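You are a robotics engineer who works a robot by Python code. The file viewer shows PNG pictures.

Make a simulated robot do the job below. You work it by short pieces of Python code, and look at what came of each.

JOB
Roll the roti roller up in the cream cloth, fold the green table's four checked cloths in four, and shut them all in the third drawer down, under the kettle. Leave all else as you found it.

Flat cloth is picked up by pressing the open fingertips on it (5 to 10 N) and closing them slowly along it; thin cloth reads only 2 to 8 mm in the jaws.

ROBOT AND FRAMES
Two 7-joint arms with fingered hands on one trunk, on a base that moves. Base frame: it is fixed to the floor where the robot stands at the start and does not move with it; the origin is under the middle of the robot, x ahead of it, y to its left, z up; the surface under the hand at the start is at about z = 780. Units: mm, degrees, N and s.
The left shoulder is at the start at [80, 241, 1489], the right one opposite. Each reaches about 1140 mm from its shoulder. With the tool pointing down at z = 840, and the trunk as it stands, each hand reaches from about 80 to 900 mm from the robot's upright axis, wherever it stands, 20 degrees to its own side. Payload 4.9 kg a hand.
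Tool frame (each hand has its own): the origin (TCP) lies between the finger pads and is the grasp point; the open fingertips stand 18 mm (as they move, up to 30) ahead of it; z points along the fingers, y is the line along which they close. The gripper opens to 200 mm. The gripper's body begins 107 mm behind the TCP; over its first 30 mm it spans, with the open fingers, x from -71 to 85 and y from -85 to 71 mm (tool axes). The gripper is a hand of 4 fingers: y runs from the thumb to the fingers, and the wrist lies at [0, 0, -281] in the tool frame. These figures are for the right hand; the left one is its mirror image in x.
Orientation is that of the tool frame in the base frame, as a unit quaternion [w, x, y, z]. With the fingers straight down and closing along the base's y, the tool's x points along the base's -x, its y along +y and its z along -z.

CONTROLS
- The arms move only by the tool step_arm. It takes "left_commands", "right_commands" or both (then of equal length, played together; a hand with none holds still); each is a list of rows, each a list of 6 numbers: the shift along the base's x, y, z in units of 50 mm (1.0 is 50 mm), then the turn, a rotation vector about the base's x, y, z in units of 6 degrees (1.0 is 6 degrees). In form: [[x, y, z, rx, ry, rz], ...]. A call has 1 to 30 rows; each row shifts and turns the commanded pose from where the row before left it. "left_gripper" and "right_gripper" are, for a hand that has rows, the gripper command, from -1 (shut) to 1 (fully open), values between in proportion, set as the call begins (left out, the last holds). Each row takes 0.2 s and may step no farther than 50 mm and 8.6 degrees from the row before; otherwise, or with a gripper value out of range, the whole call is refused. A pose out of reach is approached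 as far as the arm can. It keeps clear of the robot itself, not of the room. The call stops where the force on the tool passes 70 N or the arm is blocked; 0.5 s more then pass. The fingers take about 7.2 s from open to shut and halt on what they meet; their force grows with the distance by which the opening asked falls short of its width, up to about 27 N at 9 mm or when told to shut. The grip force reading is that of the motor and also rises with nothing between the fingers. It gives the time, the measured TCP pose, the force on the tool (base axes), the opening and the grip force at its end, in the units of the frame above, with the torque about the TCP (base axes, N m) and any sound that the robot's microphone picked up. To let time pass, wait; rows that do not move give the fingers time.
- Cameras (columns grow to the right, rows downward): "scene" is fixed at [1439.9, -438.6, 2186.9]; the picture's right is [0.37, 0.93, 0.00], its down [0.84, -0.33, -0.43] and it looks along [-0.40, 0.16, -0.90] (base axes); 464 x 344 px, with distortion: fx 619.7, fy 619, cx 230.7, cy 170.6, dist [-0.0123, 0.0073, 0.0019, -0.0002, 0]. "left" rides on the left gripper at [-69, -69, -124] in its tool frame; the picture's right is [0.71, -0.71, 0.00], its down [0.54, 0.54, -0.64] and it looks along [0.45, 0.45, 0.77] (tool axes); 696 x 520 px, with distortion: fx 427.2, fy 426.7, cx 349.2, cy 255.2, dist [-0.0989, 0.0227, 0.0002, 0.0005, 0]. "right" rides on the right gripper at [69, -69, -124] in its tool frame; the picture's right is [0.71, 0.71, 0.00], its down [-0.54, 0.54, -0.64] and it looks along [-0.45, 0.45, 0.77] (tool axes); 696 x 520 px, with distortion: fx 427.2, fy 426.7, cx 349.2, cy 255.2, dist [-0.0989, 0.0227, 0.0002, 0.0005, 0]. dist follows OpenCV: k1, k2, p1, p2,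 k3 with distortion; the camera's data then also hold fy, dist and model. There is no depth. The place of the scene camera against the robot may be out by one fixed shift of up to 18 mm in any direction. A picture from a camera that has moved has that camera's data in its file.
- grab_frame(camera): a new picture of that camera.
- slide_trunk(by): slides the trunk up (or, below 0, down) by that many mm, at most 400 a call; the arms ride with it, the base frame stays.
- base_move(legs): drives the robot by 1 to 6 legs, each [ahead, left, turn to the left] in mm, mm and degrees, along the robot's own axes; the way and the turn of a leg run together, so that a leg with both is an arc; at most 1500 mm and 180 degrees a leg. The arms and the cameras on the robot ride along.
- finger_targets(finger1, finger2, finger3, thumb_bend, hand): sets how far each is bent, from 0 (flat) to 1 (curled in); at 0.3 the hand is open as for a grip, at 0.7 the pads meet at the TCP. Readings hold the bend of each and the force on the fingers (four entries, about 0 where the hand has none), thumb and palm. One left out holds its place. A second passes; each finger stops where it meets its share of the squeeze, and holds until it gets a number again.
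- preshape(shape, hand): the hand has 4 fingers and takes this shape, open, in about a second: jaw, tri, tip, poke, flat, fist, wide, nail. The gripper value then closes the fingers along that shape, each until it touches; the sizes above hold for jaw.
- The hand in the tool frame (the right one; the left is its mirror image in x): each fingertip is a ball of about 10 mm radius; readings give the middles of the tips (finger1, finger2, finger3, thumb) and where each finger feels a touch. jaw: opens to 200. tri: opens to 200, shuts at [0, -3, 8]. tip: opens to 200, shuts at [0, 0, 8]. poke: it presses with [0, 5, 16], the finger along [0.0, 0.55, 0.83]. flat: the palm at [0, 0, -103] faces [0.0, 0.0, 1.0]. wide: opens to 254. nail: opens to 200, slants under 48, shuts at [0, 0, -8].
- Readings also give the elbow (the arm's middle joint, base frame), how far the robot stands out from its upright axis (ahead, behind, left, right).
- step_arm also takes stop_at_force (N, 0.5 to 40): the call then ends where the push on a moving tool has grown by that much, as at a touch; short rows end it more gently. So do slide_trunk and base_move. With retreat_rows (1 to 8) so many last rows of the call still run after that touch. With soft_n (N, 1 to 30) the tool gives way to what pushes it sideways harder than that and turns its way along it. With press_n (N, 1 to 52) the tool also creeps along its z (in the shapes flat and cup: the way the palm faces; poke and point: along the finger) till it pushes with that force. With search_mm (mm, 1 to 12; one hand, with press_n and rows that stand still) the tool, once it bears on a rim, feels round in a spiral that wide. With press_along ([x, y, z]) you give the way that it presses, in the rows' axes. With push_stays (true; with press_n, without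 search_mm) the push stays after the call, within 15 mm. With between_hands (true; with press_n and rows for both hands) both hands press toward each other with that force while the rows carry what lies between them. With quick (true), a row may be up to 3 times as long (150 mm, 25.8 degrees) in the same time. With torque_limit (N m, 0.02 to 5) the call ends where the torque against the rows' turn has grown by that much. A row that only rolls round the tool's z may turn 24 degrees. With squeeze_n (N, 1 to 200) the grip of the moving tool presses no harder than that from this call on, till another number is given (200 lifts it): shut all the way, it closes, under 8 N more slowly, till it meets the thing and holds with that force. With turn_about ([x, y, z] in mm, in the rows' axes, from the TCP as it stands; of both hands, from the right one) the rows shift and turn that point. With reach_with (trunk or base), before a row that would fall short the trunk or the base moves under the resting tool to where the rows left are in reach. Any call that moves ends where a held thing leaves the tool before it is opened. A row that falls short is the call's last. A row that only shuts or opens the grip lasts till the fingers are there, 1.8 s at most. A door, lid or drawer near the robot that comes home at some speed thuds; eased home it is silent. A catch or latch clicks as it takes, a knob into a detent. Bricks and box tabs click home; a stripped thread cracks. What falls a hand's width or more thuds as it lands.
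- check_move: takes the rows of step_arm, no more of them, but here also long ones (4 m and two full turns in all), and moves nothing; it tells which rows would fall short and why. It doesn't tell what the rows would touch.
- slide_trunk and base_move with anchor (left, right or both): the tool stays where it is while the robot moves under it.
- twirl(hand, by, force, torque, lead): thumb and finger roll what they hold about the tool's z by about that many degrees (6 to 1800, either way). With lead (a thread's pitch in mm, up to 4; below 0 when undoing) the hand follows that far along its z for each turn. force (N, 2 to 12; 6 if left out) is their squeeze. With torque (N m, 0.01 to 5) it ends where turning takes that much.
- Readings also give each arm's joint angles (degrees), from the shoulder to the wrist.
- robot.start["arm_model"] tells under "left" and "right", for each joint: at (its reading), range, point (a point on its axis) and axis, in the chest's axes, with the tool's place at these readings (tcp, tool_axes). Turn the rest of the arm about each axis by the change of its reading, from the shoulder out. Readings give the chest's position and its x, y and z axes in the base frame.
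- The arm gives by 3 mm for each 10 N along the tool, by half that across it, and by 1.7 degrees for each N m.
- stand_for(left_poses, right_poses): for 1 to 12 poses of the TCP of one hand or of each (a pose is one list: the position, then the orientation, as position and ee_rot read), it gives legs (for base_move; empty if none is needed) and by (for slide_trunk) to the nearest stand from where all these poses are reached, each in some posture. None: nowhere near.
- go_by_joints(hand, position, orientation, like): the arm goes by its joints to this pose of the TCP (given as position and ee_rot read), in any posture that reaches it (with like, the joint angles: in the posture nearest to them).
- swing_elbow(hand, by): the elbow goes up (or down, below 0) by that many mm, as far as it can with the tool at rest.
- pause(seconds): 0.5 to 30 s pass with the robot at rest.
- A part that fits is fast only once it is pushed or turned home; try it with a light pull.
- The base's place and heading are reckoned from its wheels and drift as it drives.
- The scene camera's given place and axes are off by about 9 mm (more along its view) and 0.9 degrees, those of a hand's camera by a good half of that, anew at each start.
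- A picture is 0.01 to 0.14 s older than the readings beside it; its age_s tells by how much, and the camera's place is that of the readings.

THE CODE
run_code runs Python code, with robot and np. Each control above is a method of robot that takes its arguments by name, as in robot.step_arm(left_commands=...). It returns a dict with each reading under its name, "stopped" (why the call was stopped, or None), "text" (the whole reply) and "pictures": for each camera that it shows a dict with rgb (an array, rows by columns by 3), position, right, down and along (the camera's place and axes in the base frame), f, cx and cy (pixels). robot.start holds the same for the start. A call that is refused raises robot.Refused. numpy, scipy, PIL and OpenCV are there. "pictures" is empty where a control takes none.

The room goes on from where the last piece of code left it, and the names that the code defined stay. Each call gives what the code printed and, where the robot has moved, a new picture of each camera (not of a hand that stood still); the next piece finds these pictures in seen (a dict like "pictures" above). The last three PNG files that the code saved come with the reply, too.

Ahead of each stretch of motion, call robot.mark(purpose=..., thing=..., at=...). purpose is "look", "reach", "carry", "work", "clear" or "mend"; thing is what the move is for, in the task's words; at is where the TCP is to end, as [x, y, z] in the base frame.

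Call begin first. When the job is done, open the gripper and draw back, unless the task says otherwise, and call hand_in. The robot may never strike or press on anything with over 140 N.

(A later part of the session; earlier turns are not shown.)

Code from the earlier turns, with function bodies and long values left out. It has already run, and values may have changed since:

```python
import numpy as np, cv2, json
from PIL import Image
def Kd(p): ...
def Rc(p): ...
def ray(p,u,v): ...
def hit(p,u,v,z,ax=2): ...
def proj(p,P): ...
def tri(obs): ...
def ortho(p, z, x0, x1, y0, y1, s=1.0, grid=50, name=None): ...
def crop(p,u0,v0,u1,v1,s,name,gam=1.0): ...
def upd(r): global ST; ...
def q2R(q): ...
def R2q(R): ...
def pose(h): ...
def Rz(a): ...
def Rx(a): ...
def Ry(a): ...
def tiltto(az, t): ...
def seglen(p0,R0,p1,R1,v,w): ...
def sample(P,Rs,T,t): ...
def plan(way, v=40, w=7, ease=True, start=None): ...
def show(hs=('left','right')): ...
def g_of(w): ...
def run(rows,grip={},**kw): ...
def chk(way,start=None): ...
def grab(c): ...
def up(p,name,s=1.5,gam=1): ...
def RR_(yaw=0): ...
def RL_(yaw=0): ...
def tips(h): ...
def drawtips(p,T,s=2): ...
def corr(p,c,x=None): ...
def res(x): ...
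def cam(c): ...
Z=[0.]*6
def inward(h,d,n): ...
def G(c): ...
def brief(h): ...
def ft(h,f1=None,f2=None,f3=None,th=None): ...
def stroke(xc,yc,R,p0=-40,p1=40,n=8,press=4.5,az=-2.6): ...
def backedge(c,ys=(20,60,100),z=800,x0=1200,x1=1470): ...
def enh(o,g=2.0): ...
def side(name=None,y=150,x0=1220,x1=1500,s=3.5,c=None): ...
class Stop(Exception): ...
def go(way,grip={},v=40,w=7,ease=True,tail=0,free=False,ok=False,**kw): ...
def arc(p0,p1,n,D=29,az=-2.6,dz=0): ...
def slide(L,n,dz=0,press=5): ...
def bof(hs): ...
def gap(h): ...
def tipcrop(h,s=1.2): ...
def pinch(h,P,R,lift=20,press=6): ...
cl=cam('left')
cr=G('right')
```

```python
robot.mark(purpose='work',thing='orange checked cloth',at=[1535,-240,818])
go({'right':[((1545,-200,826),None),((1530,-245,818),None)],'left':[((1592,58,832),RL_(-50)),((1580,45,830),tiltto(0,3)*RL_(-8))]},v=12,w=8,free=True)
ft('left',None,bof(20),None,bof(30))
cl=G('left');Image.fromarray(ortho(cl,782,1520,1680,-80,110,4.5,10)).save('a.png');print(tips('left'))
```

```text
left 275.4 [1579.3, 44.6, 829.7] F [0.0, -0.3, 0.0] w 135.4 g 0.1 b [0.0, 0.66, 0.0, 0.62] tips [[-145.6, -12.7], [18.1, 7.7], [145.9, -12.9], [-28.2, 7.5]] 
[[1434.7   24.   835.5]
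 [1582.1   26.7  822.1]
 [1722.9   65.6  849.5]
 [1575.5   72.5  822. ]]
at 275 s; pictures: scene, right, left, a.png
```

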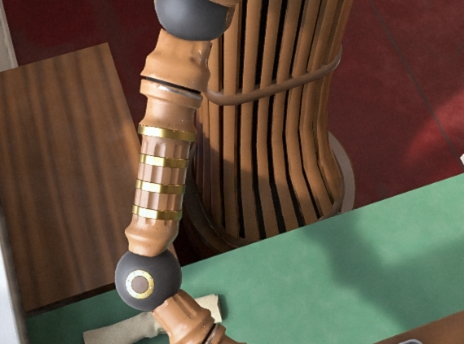

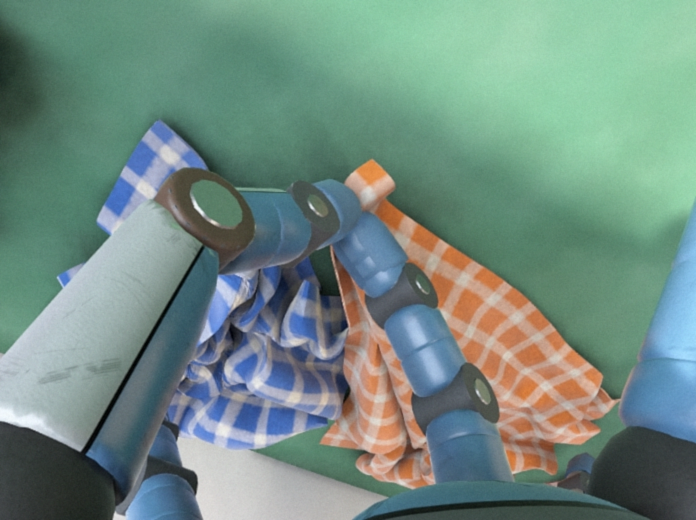

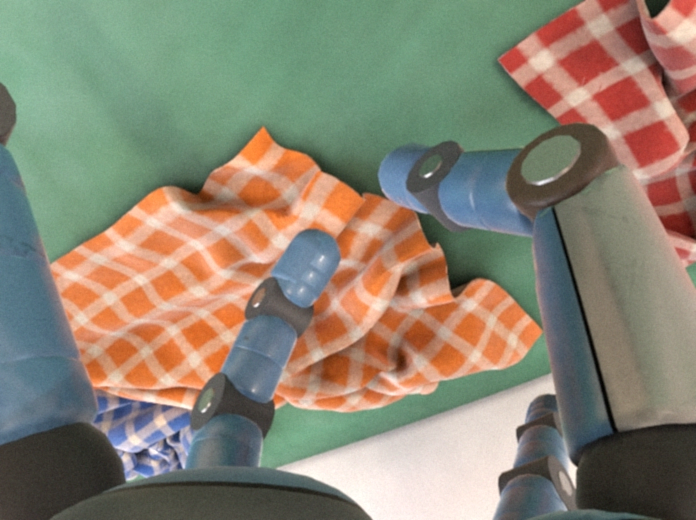

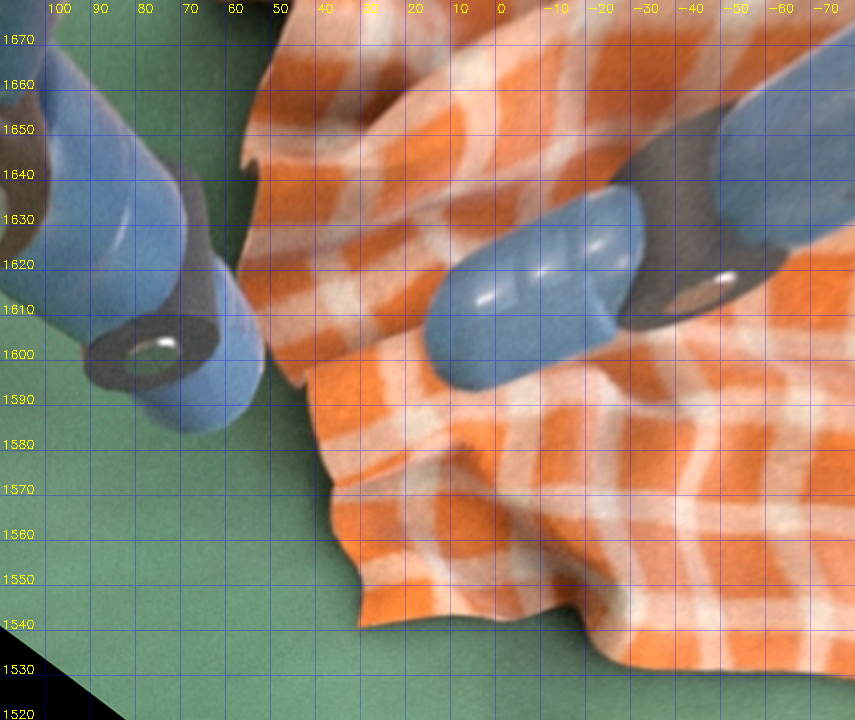

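```python
cr=cam('right');print(tri([(cl,264,126),(cr,619,401)]))
robot.mark(purpose='reach',thing='orange checked cloth',at=[1554,-2,799])
Image.fromarray(pinch('left',(1554,-2),tiltto(0,3)*RL_(-4),press=7)).save('a.png')
```

```text
(array([1542.6,   30.2,  781.3]), array([1.3, 1.3]))
left 278.2 [1554.4, -2.3, 800.0] F [-1.7, -0.8, 7.4] w 135.4 g 0.1 b [0.0, 0.66, 0.0, 0.62] tips [[-145.6, -12.7], [18.1, 7.7], [145.9, -12.9], [-28.2, 7.5]] 
left 279.2 [1554.9, 1.3, 801.8] F [-3.0, 6.0, 10.7] w 133.9 g 0.1 b [0.0, 0.68, 0.0, 0.68] tips [[-145.6, -12.7], [14.7, 7.9], [145.9, -12.9], [-20.0, 10.8]] 
left 280.1 [1555.0, -1.7, 798.4] F [0.5, 1.0, 2.9] w 132.5 g 0.1 b [0.0, 0.7, 0.0, 0.69] tips [[-145.6, -12.7], [11.6, 5.7], [145.9, -12.9], [-6.7, 5.7]] 
gap 18.30109286354233
at 281 s; pictures: scene, left, a.png
```

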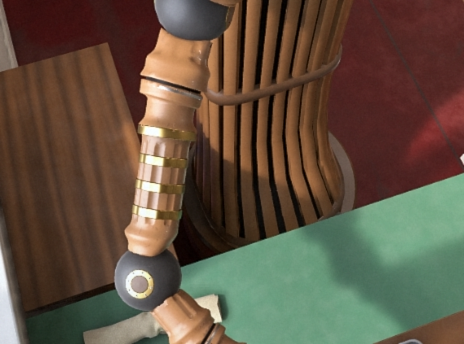

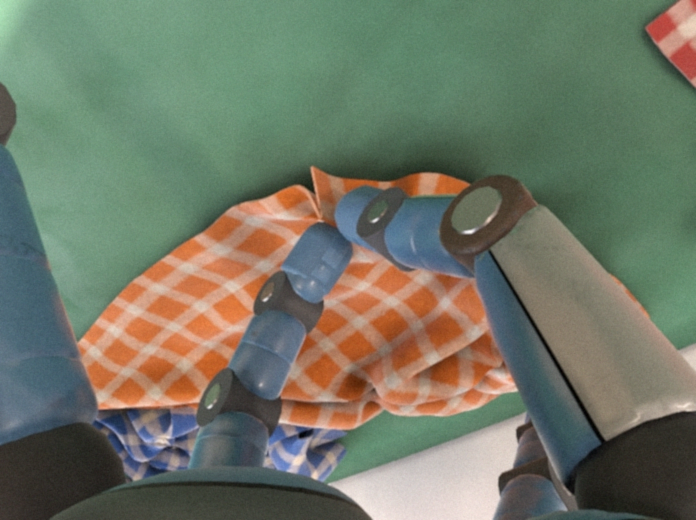

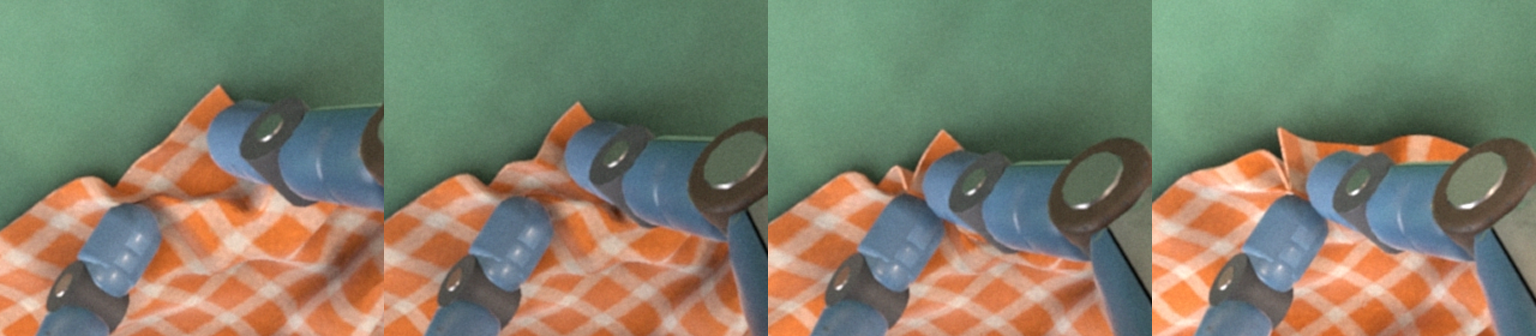

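```python
robot.mark(purpose='carry',thing='orange checked cloth',at=[1510,-215,860])
go({'left':[((1530,15,860),tiltto(0,0)*RL_(-2))],'right':[((1522,-225,860),RR_(-2))]},v=14)
cl=G('left');cr=G('right');brief('left');brief('right')
a=cv2.resize(cr['rgb'][110:330,260:500],None,fx=3,fy=3,interpolation=cv2.INTER_CUBIC);b=cv2.resize(cl['rgb'][110:330,200:440],None,fx=3,fy=3,interpolation=cv2.INTER_CUBIC)
Image.fromarray(np.hstack([a,b])).save('b.png')
```

```text
left 282.9 [1529.8, 14.9, 860.6] F [-0.5, -1.5, -0.4] w 132.5 g 0.0 b [0.0, 0.7, 0.0, 0.69] tips [[-145.6, -12.7], [11.6, 5.7], [145.9, -12.9], [-6.7, 5.7]] 
right 282.9 [1522.5, -224.6, 860.2] F [0.2, 0.2, -1.3] w 132.5 g 0.1 b [0.0, 0.72, 0.0, 0.69] tips [[145.9, -12.4], [6.0, 3.2], [-146.1, -13.4], [-6.9, 5.8]]
at 283 s; pictures: scene, right, left, b.png
```

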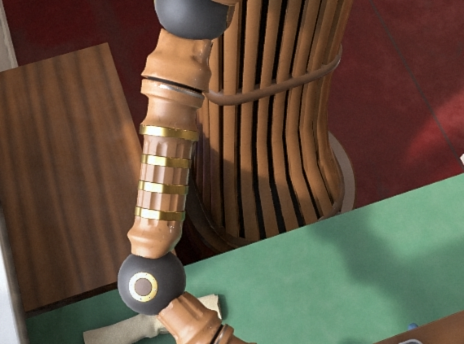

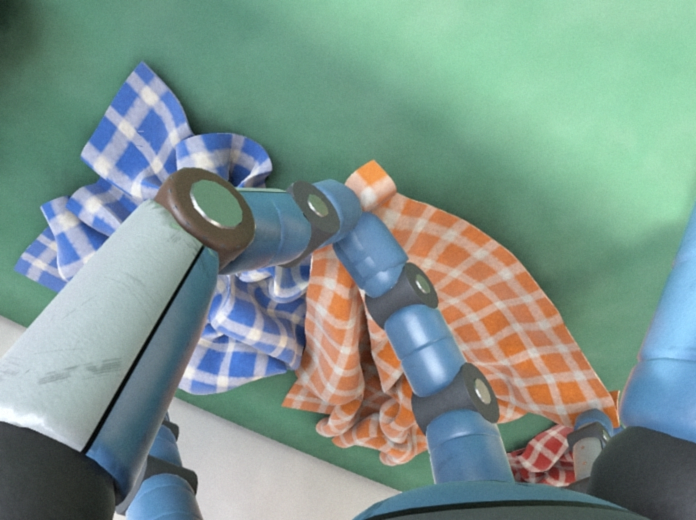

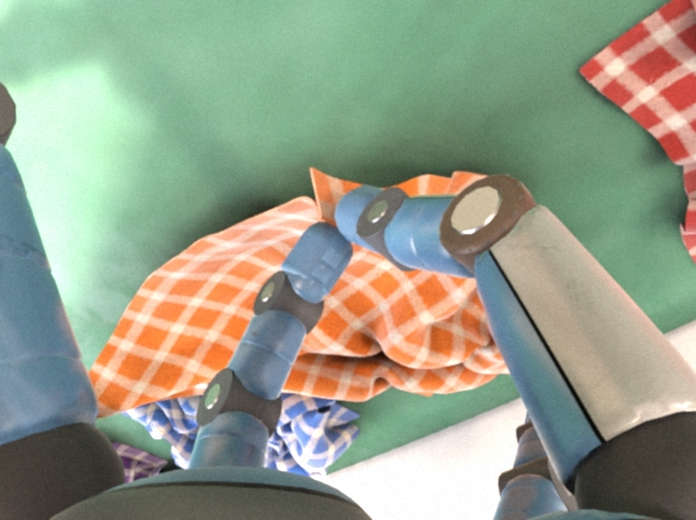

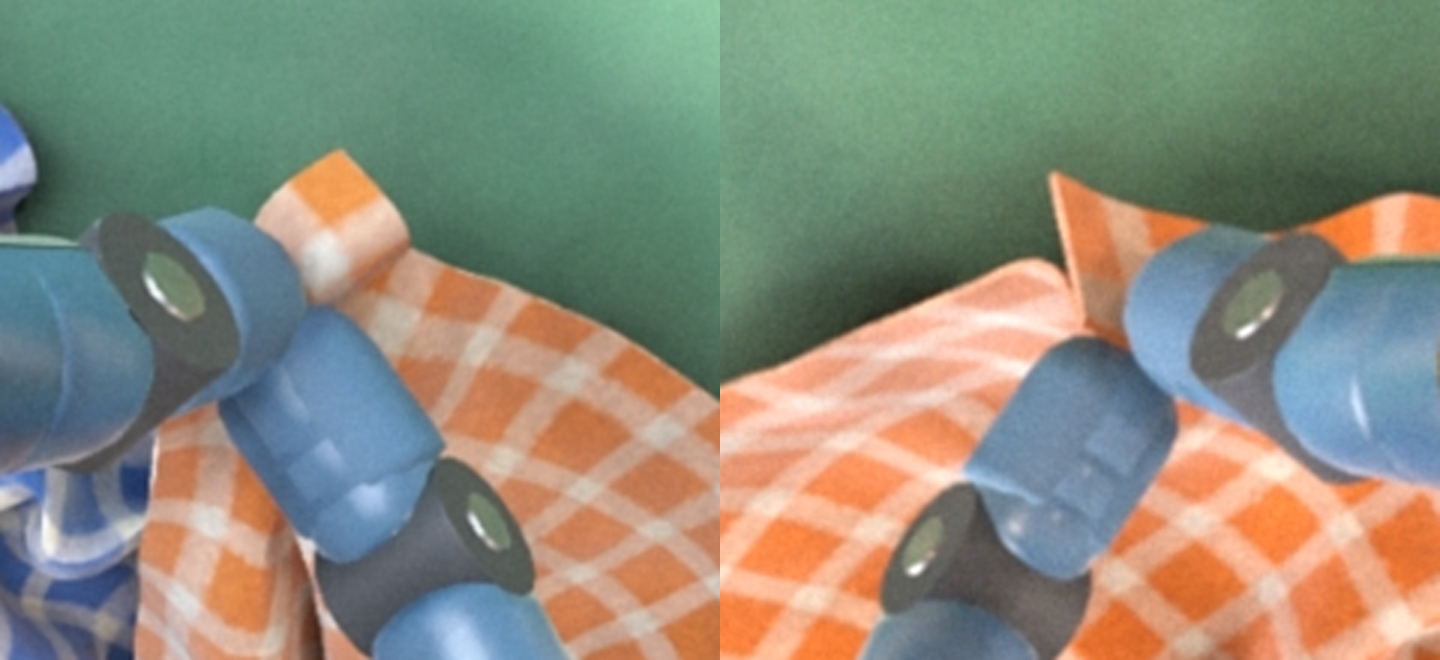

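```python
def both(x,yc,z,S,yaw=0,tilt=0):
    T=tiltto(0,tilt);return ((x,yc+S/2,z),T*RL_(yaw)),((x,yc-S/2,z),T*RR_(yaw))
def bway(L): return {'left':[both(*a)[0] for a in L],'right':[both(*a)[1] for a in L]}
W1=[(1470,-60,930,248),(1380,-20,1030,254),(1290,0,1110,256),(1180,0,1125,256)]
chk(bway(W1+[(1330,0,940,256),(1500,0,835,256),(1350,0,900,256),(1200,0,805,256)]))
robot.mark(purpose='carry',thing='orange checked cloth',at=[1180,-128,1125])
go(bway(W1),v=24);show()
```

```text
every row is in reach
left fingertips at the last pose, as now bent (base frame): [[1054.0, 128.0, 818.0], [1200.0, 116.0, 799.0], [1346.0, 129.0, 817.0], [1200.0, 135.0, 798.0]]
right fingertips at the last pose, as now bent (base frame): [[1054.0, -128.0, 818.0], [1200.0, -122.0, 802.0], [1346.0, -128.0, 818.0], [1200.0, -135.0, 799.0]]
STOP stopped in row 5 (right hand): the held thing left the tool; the commanded pose is now the measured one
Traceback (most recent call last):
  File "code76", line 8, in <module>
    go(bway(W1),v=24);show()
    ~~^^^^^^^^^^^^^^^
  File "code40", line 25, in go
    raise Stop(s)
Stop: stopped in row 5 (right hand): the held thing left the tool; the commanded pose is now the measured one
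at 284 s; pictures: scene, right, left
```

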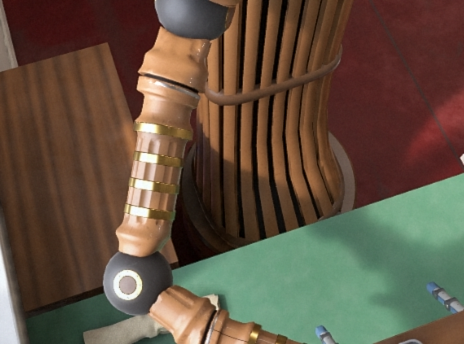

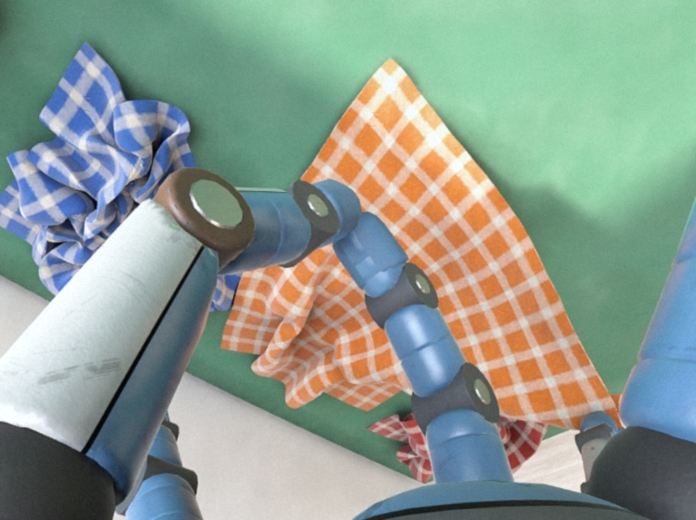

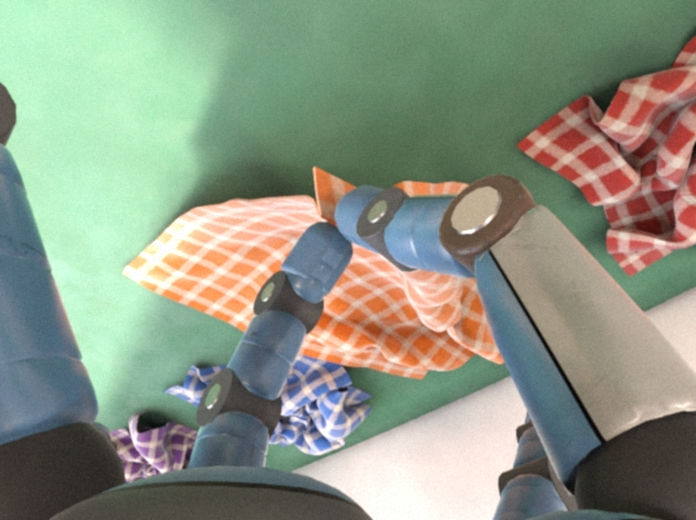

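```python
cl=cam('left');cr=cam('right');show();print(tri([(cr,391,58),(cl,122,272)]))
Image.fromarray(ortho(cr,782,1440,1640,-260,-40,4,10)).save('a.png')
```

```text
left p [1474.    61.7  925.3] z [-0.01, -0.01, -1.0] y [0.0, -1.0, 0.01] F [-1.2, -0.8, 0.2] w 132.5 g 0.1 ff [0.0, 0.0, 0.1, 0.0, 0.0, 0.0] el [1221.0, 395.0, 1247.0] J [28.1, 71.5, -92.1, 86.0, 71.8, -86.4, -31.2]
right p [1473.6 -186.7  925.3] z [-0.0, 0.0, -1.0] y [0.01, 1.0, 0.0] F [-0.4, 0.2, -1.1] w 132.5 g 0.0 ff [0.0, 0.0, 0.1, 0.0, 0.1, 0.1] el [1171.0, -478.0, 1209.0] J [39.4, 65.8, -87.3, 90.1, 65.8, -92.3, -40.0]
t 284.4 base [751.6, -10.0, 0.4] chest [756.4, -10.8, 1390.1] stopped stopped in row 5 (right hand): the held thing left the tool; the commanded pose is now the measured one
(array([1438.4, -182.5,  781.5]), array([0.1, 0.1]))
at 284 s; pictures: a.png
```

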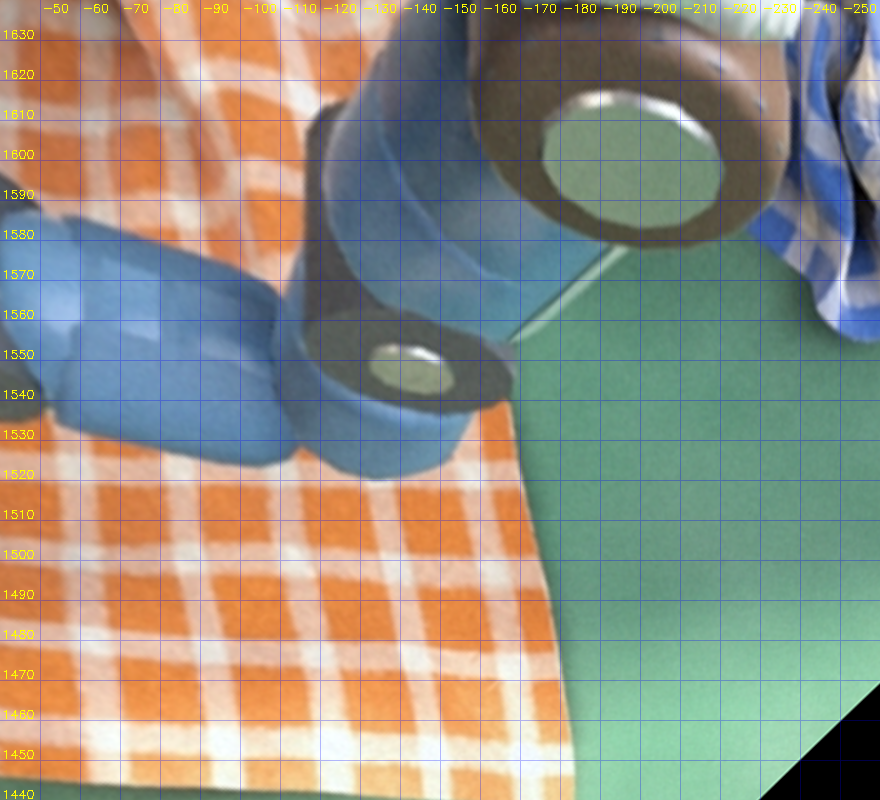

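```python
robot.mark(purpose='mend',thing='orange checked cloth',at=[1451,-139,799])
ft('right',None,bof(16),None,bof(40))
go({'right':[((1451,-139,830),RR_(-3))],'left':[((1468,66,880),RL_(-2))]},v=22,free=True)
Image.fromarray(pinch('right',(1451,-139),RR_(-3),press=7)).save('a.png');brief('right')
```

```text
right 285.6 [1473.0, -186.5, 925.7] F [0.1, 0.0, -1.0] w 138.6 g 0.1 b [0.0, 0.67, 0.0, 0.58] tips [[145.9, -12.4], [16.6, 7.8], [-146.1, -13.4], [-40.8, 7.8]] 
right 289.2 [1451.2, -139.0, 799.9] F [-0.7, 1.4, 8.3] w 139.0 g 0.0 b [0.0, 0.67, 0.0, 0.57] tips [[145.9, -12.4], [16.6, 7.8], [-146.1, -13.4], [-43.2, 8.0]] 
right 290.5 [1451.5, -141.2, 800.7] F [0.1, -4.3, 8.2] w 133.9 g 0.0 b [0.0, 0.68, 0.0, 0.68] tips [[145.9, -12.4], [14.8, 8.0], [-146.1, -13.4], [-17.6, 8.9]] 
right 291.4 [1450.6, -139.1, 798.2] F [-0.1, -1.3, 3.5] w 132.5 g 0.0 b [0.0, 0.71, 0.0, 0.71] tips [[145.9, -12.4], [9.9, 4.4], [-146.1, -13.4], [-3.8, 3.7]] 
gap 13.718236038208412
right 292.9 [1451.3, -138.9, 819.2] F [0.8, 0.1, -0.6] w 132.5 g 0.0 b [0.0, 0.71, 0.0, 0.71] tips [[145.9, -12.4], [9.9, 4.4], [-146.1, -13.4], [-3.8, 3.7]]
at 293 s; pictures: scene, right, left, a.png
```

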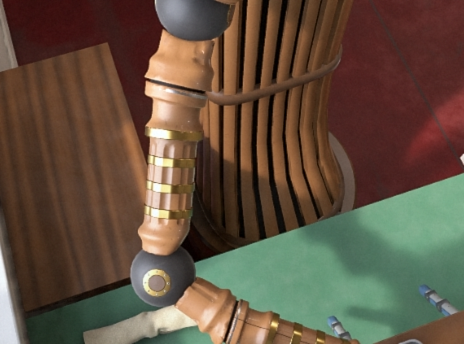

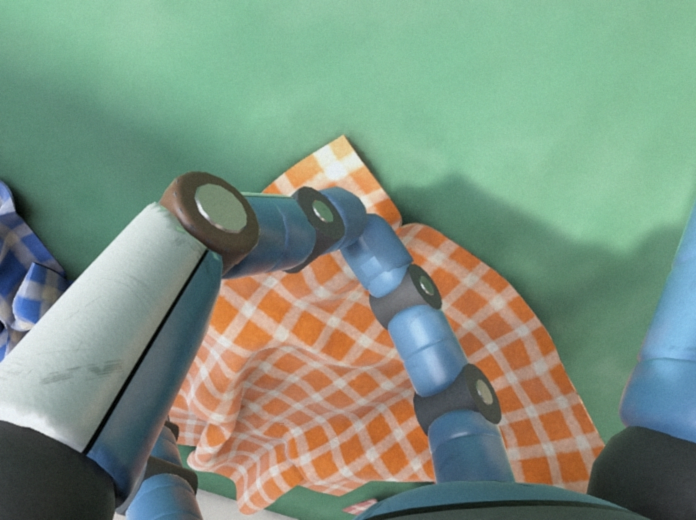

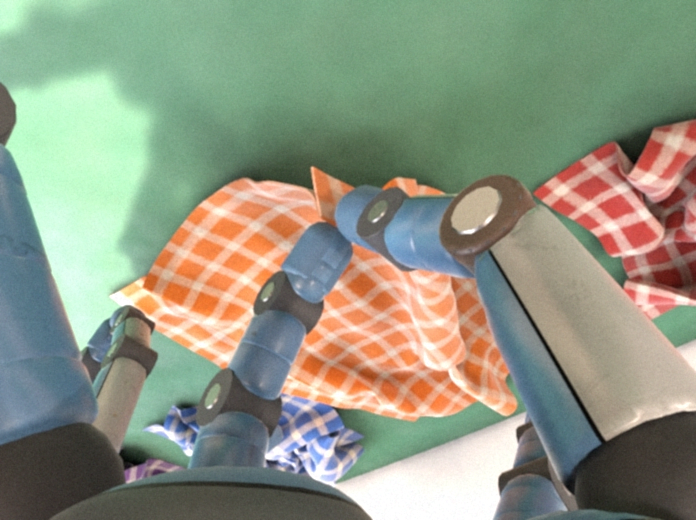

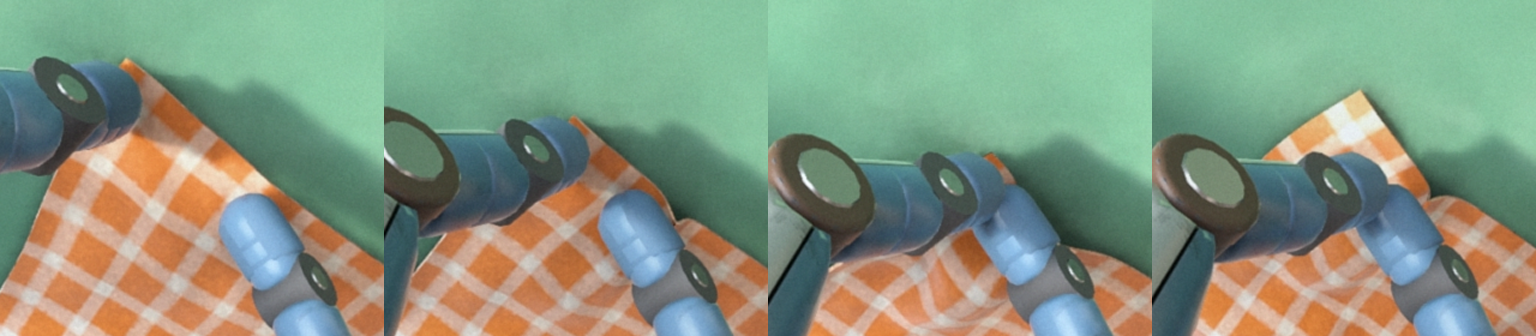

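```python
cl=cam('left');cr=cam('right');print(tri([(cr,344,134),(cl,110,295)]),tri([(cr,403,227),(cl,143,281)]),tri([(cr,403,227),(cl,131,292)]))
crop(cl,90,160,290,340,5,'b.png')
Image.fromarray(ortho(cr,782,1410,1530,-180,-40,6,10)).save('a.png');print(cr['position'])
```

```text
(array([1436.7, -153.6,  781.4]), array([0.4, 0.4])) (array([1446.2, -109. ,  792.7]), array([1.1, 1.1])) (array([1443. , -114.4,  801.5]), array([0.5, 0.5]))
[1381.  -201.6  942.5]
at 293 s; pictures: b.png, a.png
```

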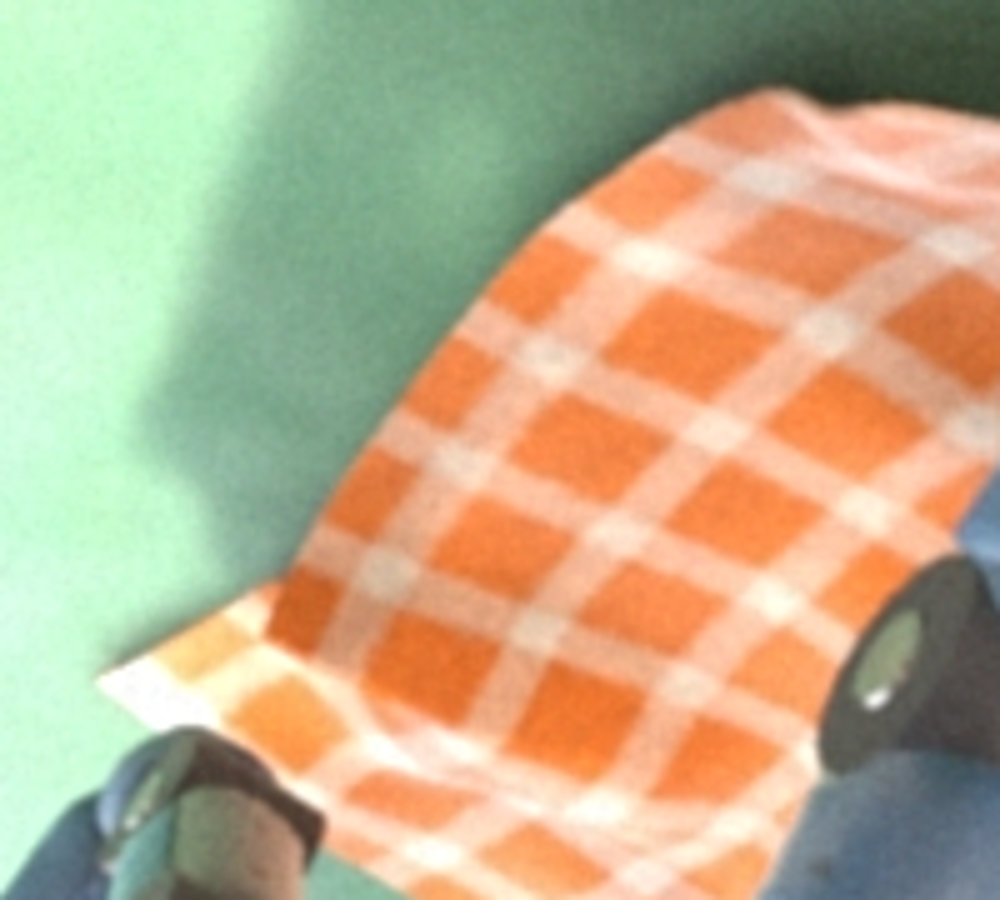

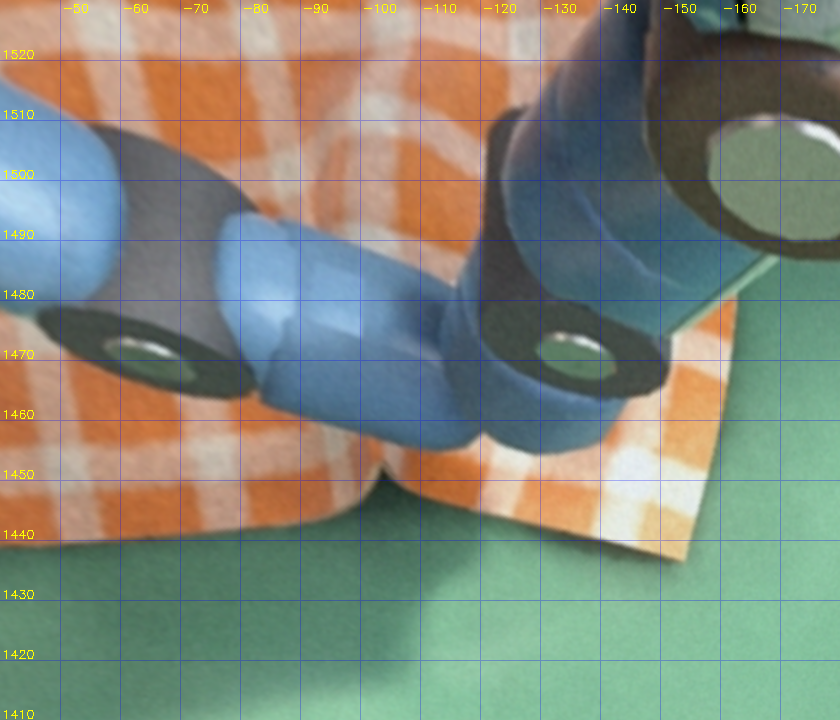

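```python
ft('right',None,bof(25),None,bof(29))
Image.fromarray(pinch('right',(1454,-114),RR_(-3),press=4)).save('a.png');brief('right')
```

```text
right 293.9 [1451.4, -139.0, 819.0] F [0.8, 0.2, -0.6] w 135.7 g 0.1 b [0.0, 0.64, 0.0, 0.62] tips [[145.9, -12.4], [24.1, 8.1], [-146.1, -13.4], [-28.8, 7.9]] 
right 296.1 [1453.3, -113.7, 800.2] F [-0.3, 0.1, 4.0] w 135.7 g 0.1 b [0.0, 0.64, 0.0, 0.62] tips [[145.9, -12.4], [24.1, 8.1], [-146.1, -13.4], [-29.9, 7.9]] 
right 297.1 [1454.0, -113.9, 800.6] F [-0.3, -1.2, 3.9] w 133.6 g 0.0 b [0.0, 0.68, 0.0, 0.68] tips [[145.9, -12.4], [14.1, 7.4], [-146.1, -13.4], [-15.9, 8.3]] 
right 297.9 [1453.6, -113.9, 799.9] F [0.8, -0.3, 1.1] w 132.5 g 0.1 b [0.0, 0.71, 0.0, 0.69] tips [[145.9, -12.4], [8.0, 5.6], [-146.1, -13.4], [-5.4, 4.3]] 
gap 13.468852957843144
right 299.3 [1454.5, -113.9, 819.2] F [-0.1, -0.1, -0.3] w 132.5 g 0.0 b [0.0, 0.71, 0.0, 0.69] tips [[145.9, -12.4], [8.0, 5.6], [-146.1, -13.4], [-4.0, 4.2]]
at 299 s; pictures: scene, right, a.png
```

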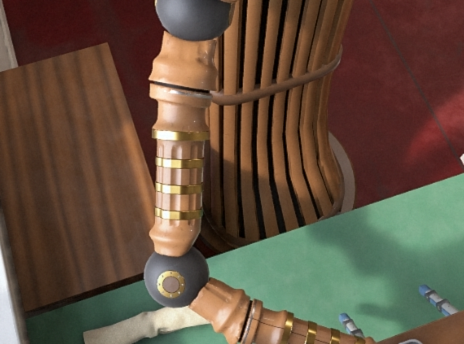

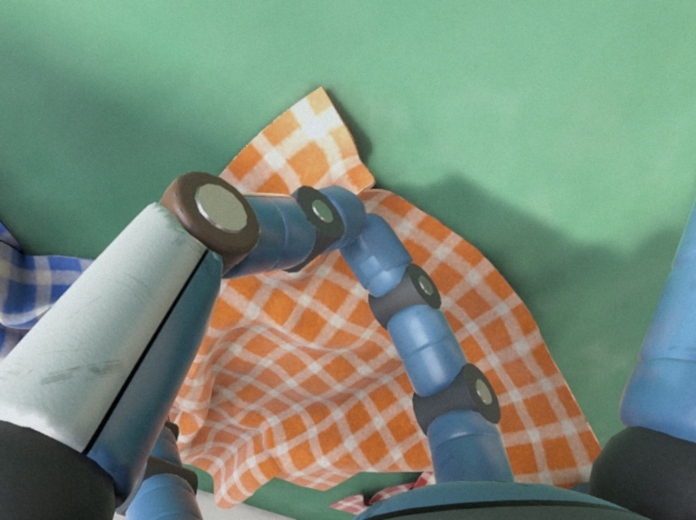

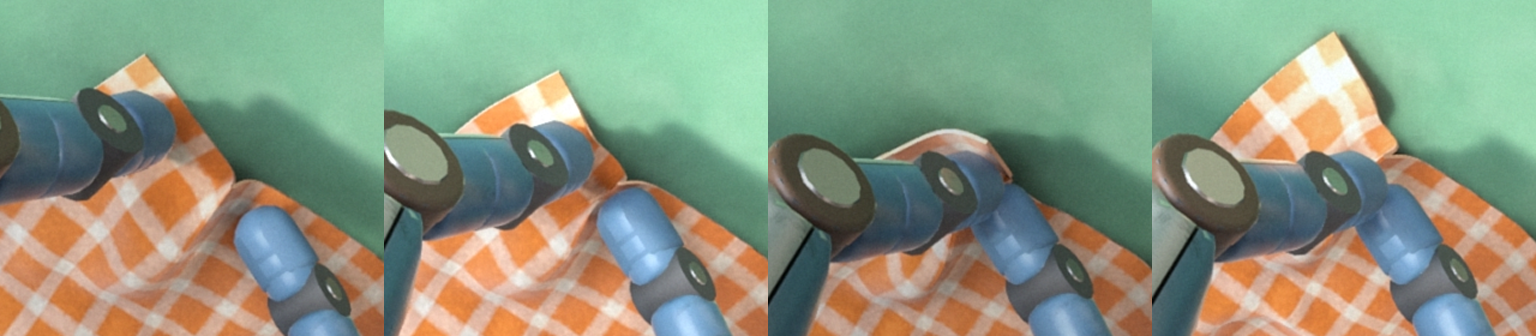

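```python
cl=G('left');cr=cam('right');print(hit(cr,322,86,782))
Image.fromarray(np.hstack([ortho(cr,782,1400,1520,-180,-40,5,10),ortho(cl,782,1400,1520,-180,-40,5,10)])).save('a.png')
```

```text
[1430.2 -147.5  782. ]
at 299 s; pictures: a.png
```

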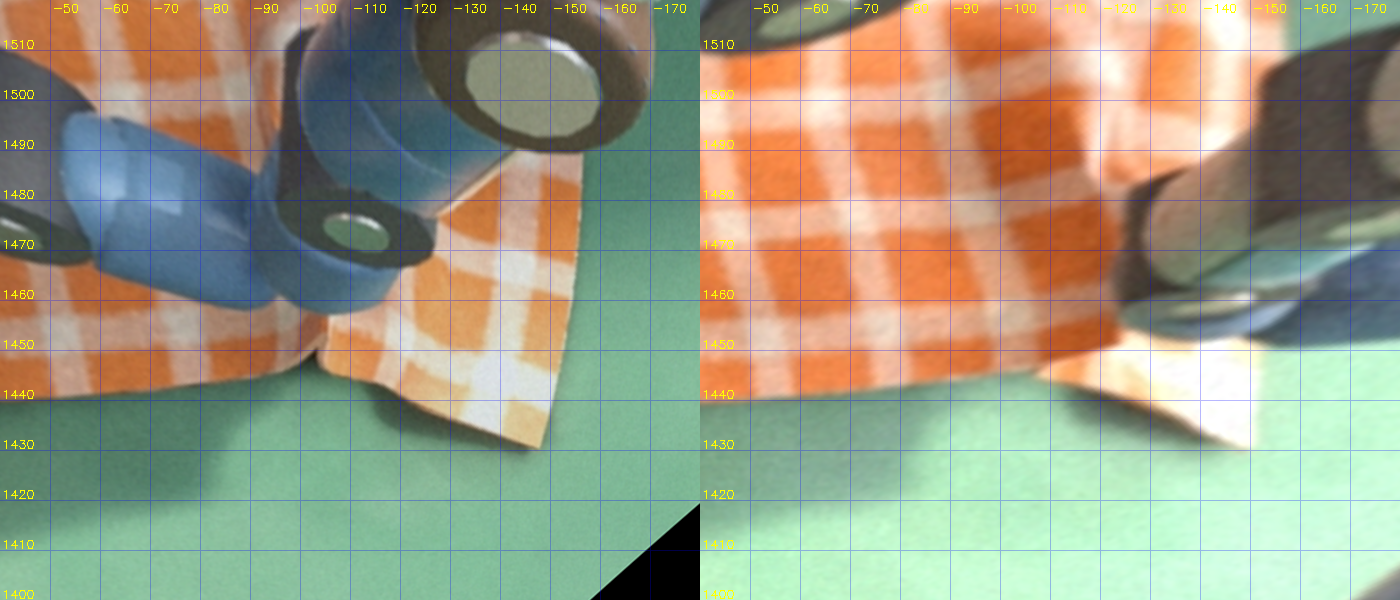

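```python
def gpinch(h,P,R,w,press=8,lift=20):
    P=np.array([P[0],P[1],0.])
    go({h:[(P+[0,0,815],R),(P+[0,0,801],None)]},grip={h:w},v=8,w=8,free=True);brief(h);fr=[tipcrop(h)]
    run({h:[Z]*3},press_n=press);brief(h);fr.append(tipcrop(h))
    run({h:[Z]*2},grip={h:0},press_n=press);brief(h);fr.append(tipcrop(h));print('gap',gap(h))
    if lift: go({h:[(P+[0,0,799+lift],None)]},v=10,free=True);fr.append(tipcrop(h));brief(h);print('gap',gap(h))
    return np.hstack(fr)
run({'right':[Z]},grip={'right':56})
Image.fromarray(gpinch('right',(1449,-109),RR_(-8),56)).save('a.png')
```

```text
right 301.5 [1448.9, -109.3, 801.0] F [0.4, 0.9, 0.6] w 56.2 g 0.0 b [0.0, 0.59, 0.0, 0.58] tips [[145.9, -12.4], [37.9, 8.8], [-146.1, -13.4], [-38.5, 7.8]] 
right 302.4 [1449.0, -108.8, 800.0] F [0.9, 1.4, 7.1] w 56.9 g 0.0 b [0.0, 0.59, 0.0, 0.58] tips [[145.9, -12.4], [38.0, 7.8], [-146.1, -13.4], [-38.5, 7.8]] 
right 303.7 [1448.6, -109.0, 796.5] F [0.0, 0.6, 1.4] w 22.7 g 27.1 b [0.15, 0.75, 0.17, 0.68] tips [[131.5, -1.3], [4.5, -5.8], [-130.2, -1.8], [-13.8, 1.2]] 
gap 19.595407625257508
right 305.7 [1448.5, -109.2, 819.2] F [0.3, 1.3, -1.0] w 7.9 g 27.1 b [0.26, 0.73, 0.26, 0.68] tips [[116.2, 6.1], [3.0, 2.6], [-115.6, 6.3], [-10.5, 6.5]] 
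gap 14.057738082636197
at 306 s; pictures: scene, right, a.png
```

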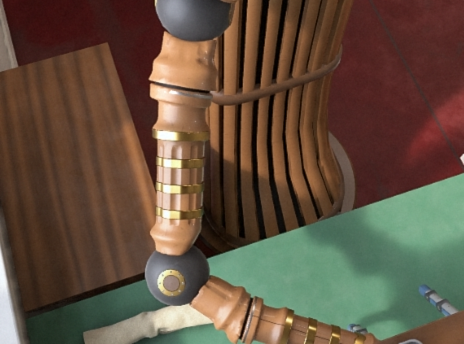

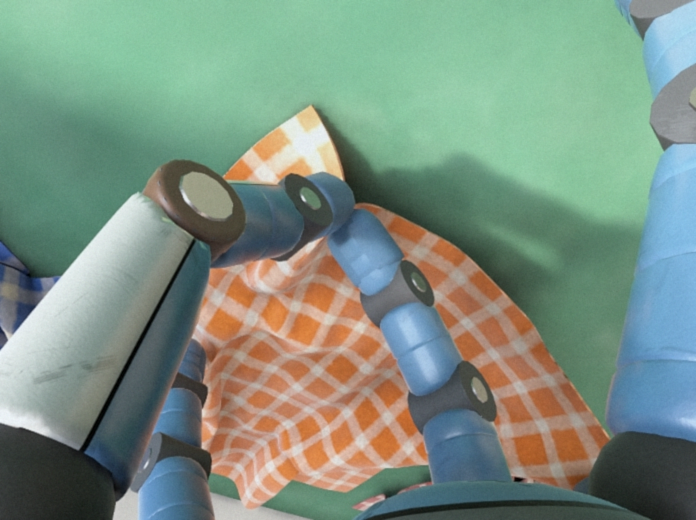

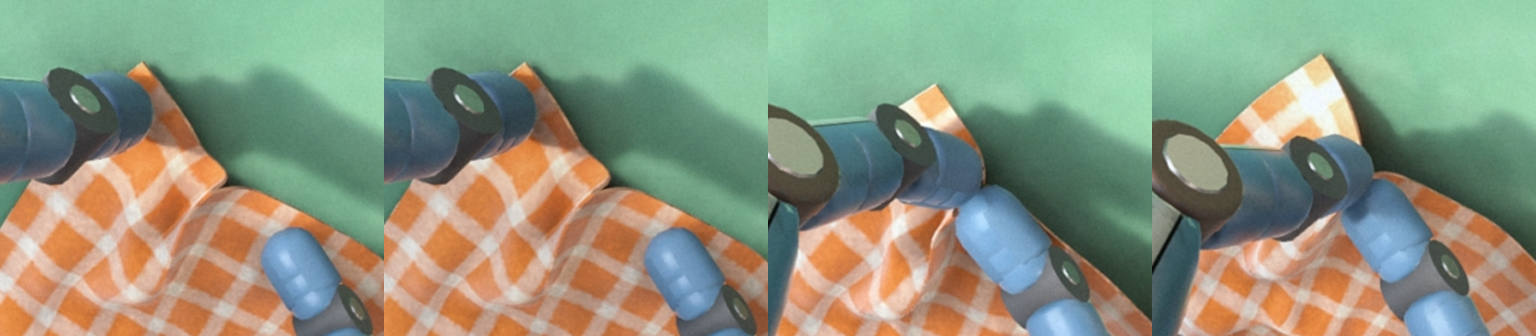

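```python
cl=G('left');cr=cam('right');print(hit(cr,311,105,782))
Image.fromarray(np.hstack([ortho(cr,782,1400,1520,-180,-40,5,10),ortho(cl,782,1400,1520,-180,-40,5,10)])).save('a.png');crop(cl,80,200,260,380,5,'b.png')
```

```text
[1429.9 -140.   782. ]
at 306 s; pictures: a.png, b.png
```

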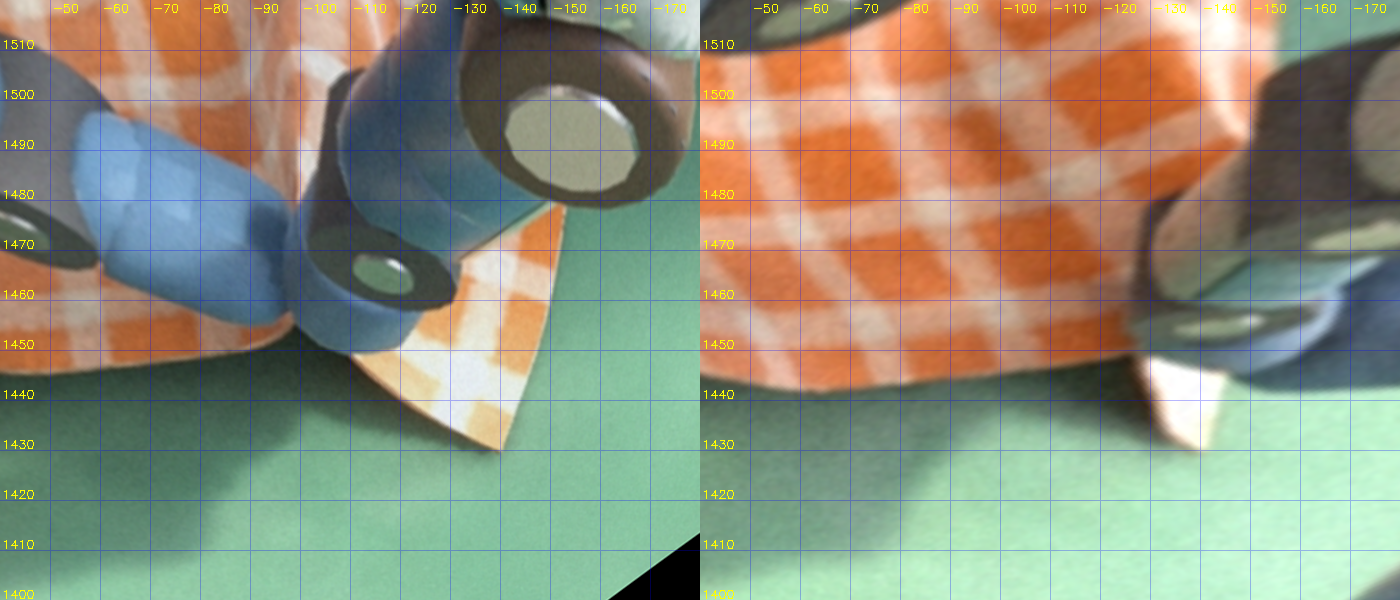

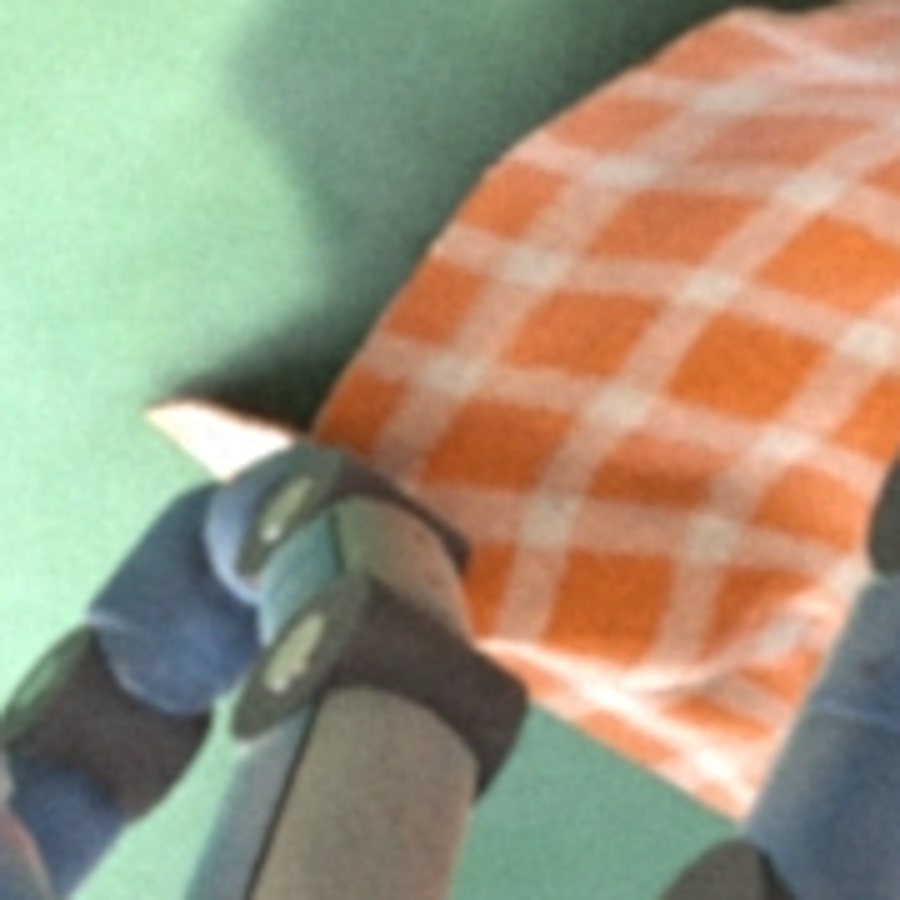

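```python
ft('right',0,bof(15),0,bof(39));go({'right':[((1449,-100,816),None)]},v=10,free=True)
Image.fromarray(pinch('right',(1448,-99),RR_(-10),press=7)).save('a.png');brief('right');print(gap('right'))
```

```text
right 307.0 [1448.5, -109.2, 819.1] F [0.4, 1.4, -1.0] w 131.4 g 0.0 b [0.05, 0.68, 0.06, 0.58] tips [[139.2, -10.3], [15.3, 8.3], [-139.0, -10.1], [-40.4, 7.5]] 
right 309.2 [1447.2, -98.7, 799.8] F [2.0, 2.0, 6.7] w 131.8 g 0.0 b [0.01, 0.68, 0.03, 0.58] tips [[139.2, -10.3], [14.1, 7.6], [-140.5, -9.8], [-40.4, 7.5]] 
right 310.5 [1448.3, -98.8, 798.6] F [-0.2, -1.0, 6.8] w 126.4 g 0.2 b [0.01, 0.7, 0.02, 0.68] tips [[139.2, -10.3], [12.4, 6.5], [-140.5, -9.8], [-8.2, 6.3]] 
right 311.5 [1447.4, -99.9, 798.7] F [0.8, -1.5, 2.7] w 126.0 g 0.0 b [0.01, 0.69, 0.02, 0.69] tips [[139.2, -10.3], [12.9, 7.6], [-140.5, -9.8], [-5.7, 5.0]] 
gap 18.81302740124513
right 312.8 [1448.2, -98.6, 817.2] F [-0.1, 0.3, -1.8] w 126.0 g 0.0 b [0.01, 0.69, 0.02, 0.69] tips [[139.2, -10.3], [14.5, 6.7], [-140.5, -9.8], [-5.7, 5.0]] 
20.334453521056325
at 313 s; pictures: scene, right, a.png
```

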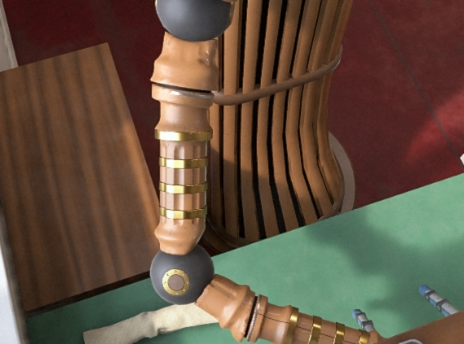

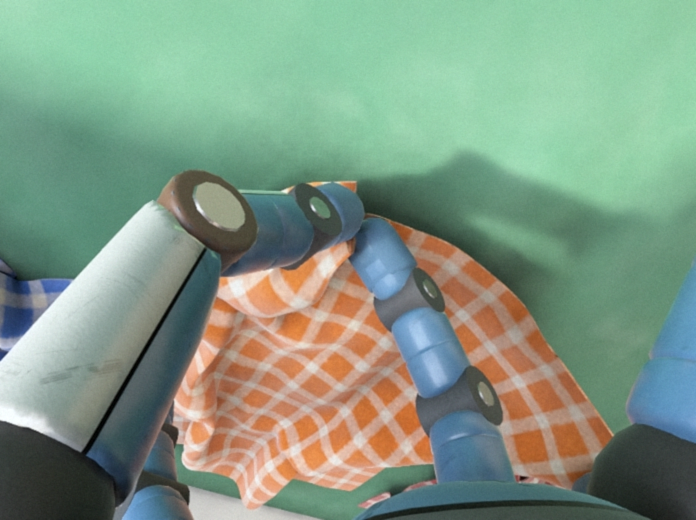

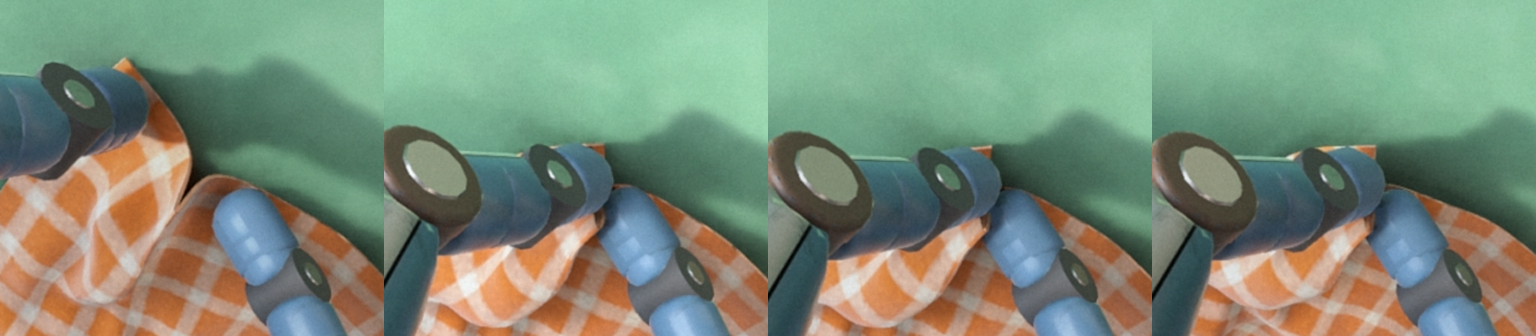

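```python
robot.mark(purpose='carry',thing='orange checked cloth',at=[1180,-90,1125])
go({'right':[((1455,-110,880),RR_(-3))],'left':[((1460,80,880),RL_(-3))]},v=16)
W1=[(1430,5,950,200),(1370,15,1035,204),(1280,20,1112,206),(1180,20,1125,206)]
go(bway(W1),v=22);show();print(gap('left'),gap('right'))
```

```text
left p [1181.   123.1 1125.6] z [0.0, -0.0, -1.0] y [0.0, -1.0, 0.0] F [-0.3, -0.7, -0.1] w 132.5 g 0.1 ff [0.1, 0.0, 0.0, 0.1, 0.0, 0.1] el [1157.0, 535.0, 1367.0] J [47.9, 86.5, -85.5, 141.4, 91.1, -95.5, 3.5]
right p [1180.2  -82.7 1125.3] z [0.0, -0.0, -1.0] y [0.0, 1.0, -0.0] F [0.9, 0.6, -0.8] w 126.0 g 0.0 ff [0.1, 0.0, 0.0, 0.0, 0.1, 0.0] el [1205.0, -493.0, 1362.0] J [38.1, 85.8, -85.2, 138.4, 90.4, -96.6, 10.4]
t 320.0 base [751.7, -10.0, 0.4] chest [754.3, -9.6, 1391.2] stopped None
18.30109286354233 20.334453521056325
at 320 s; pictures: scene, right, left
```

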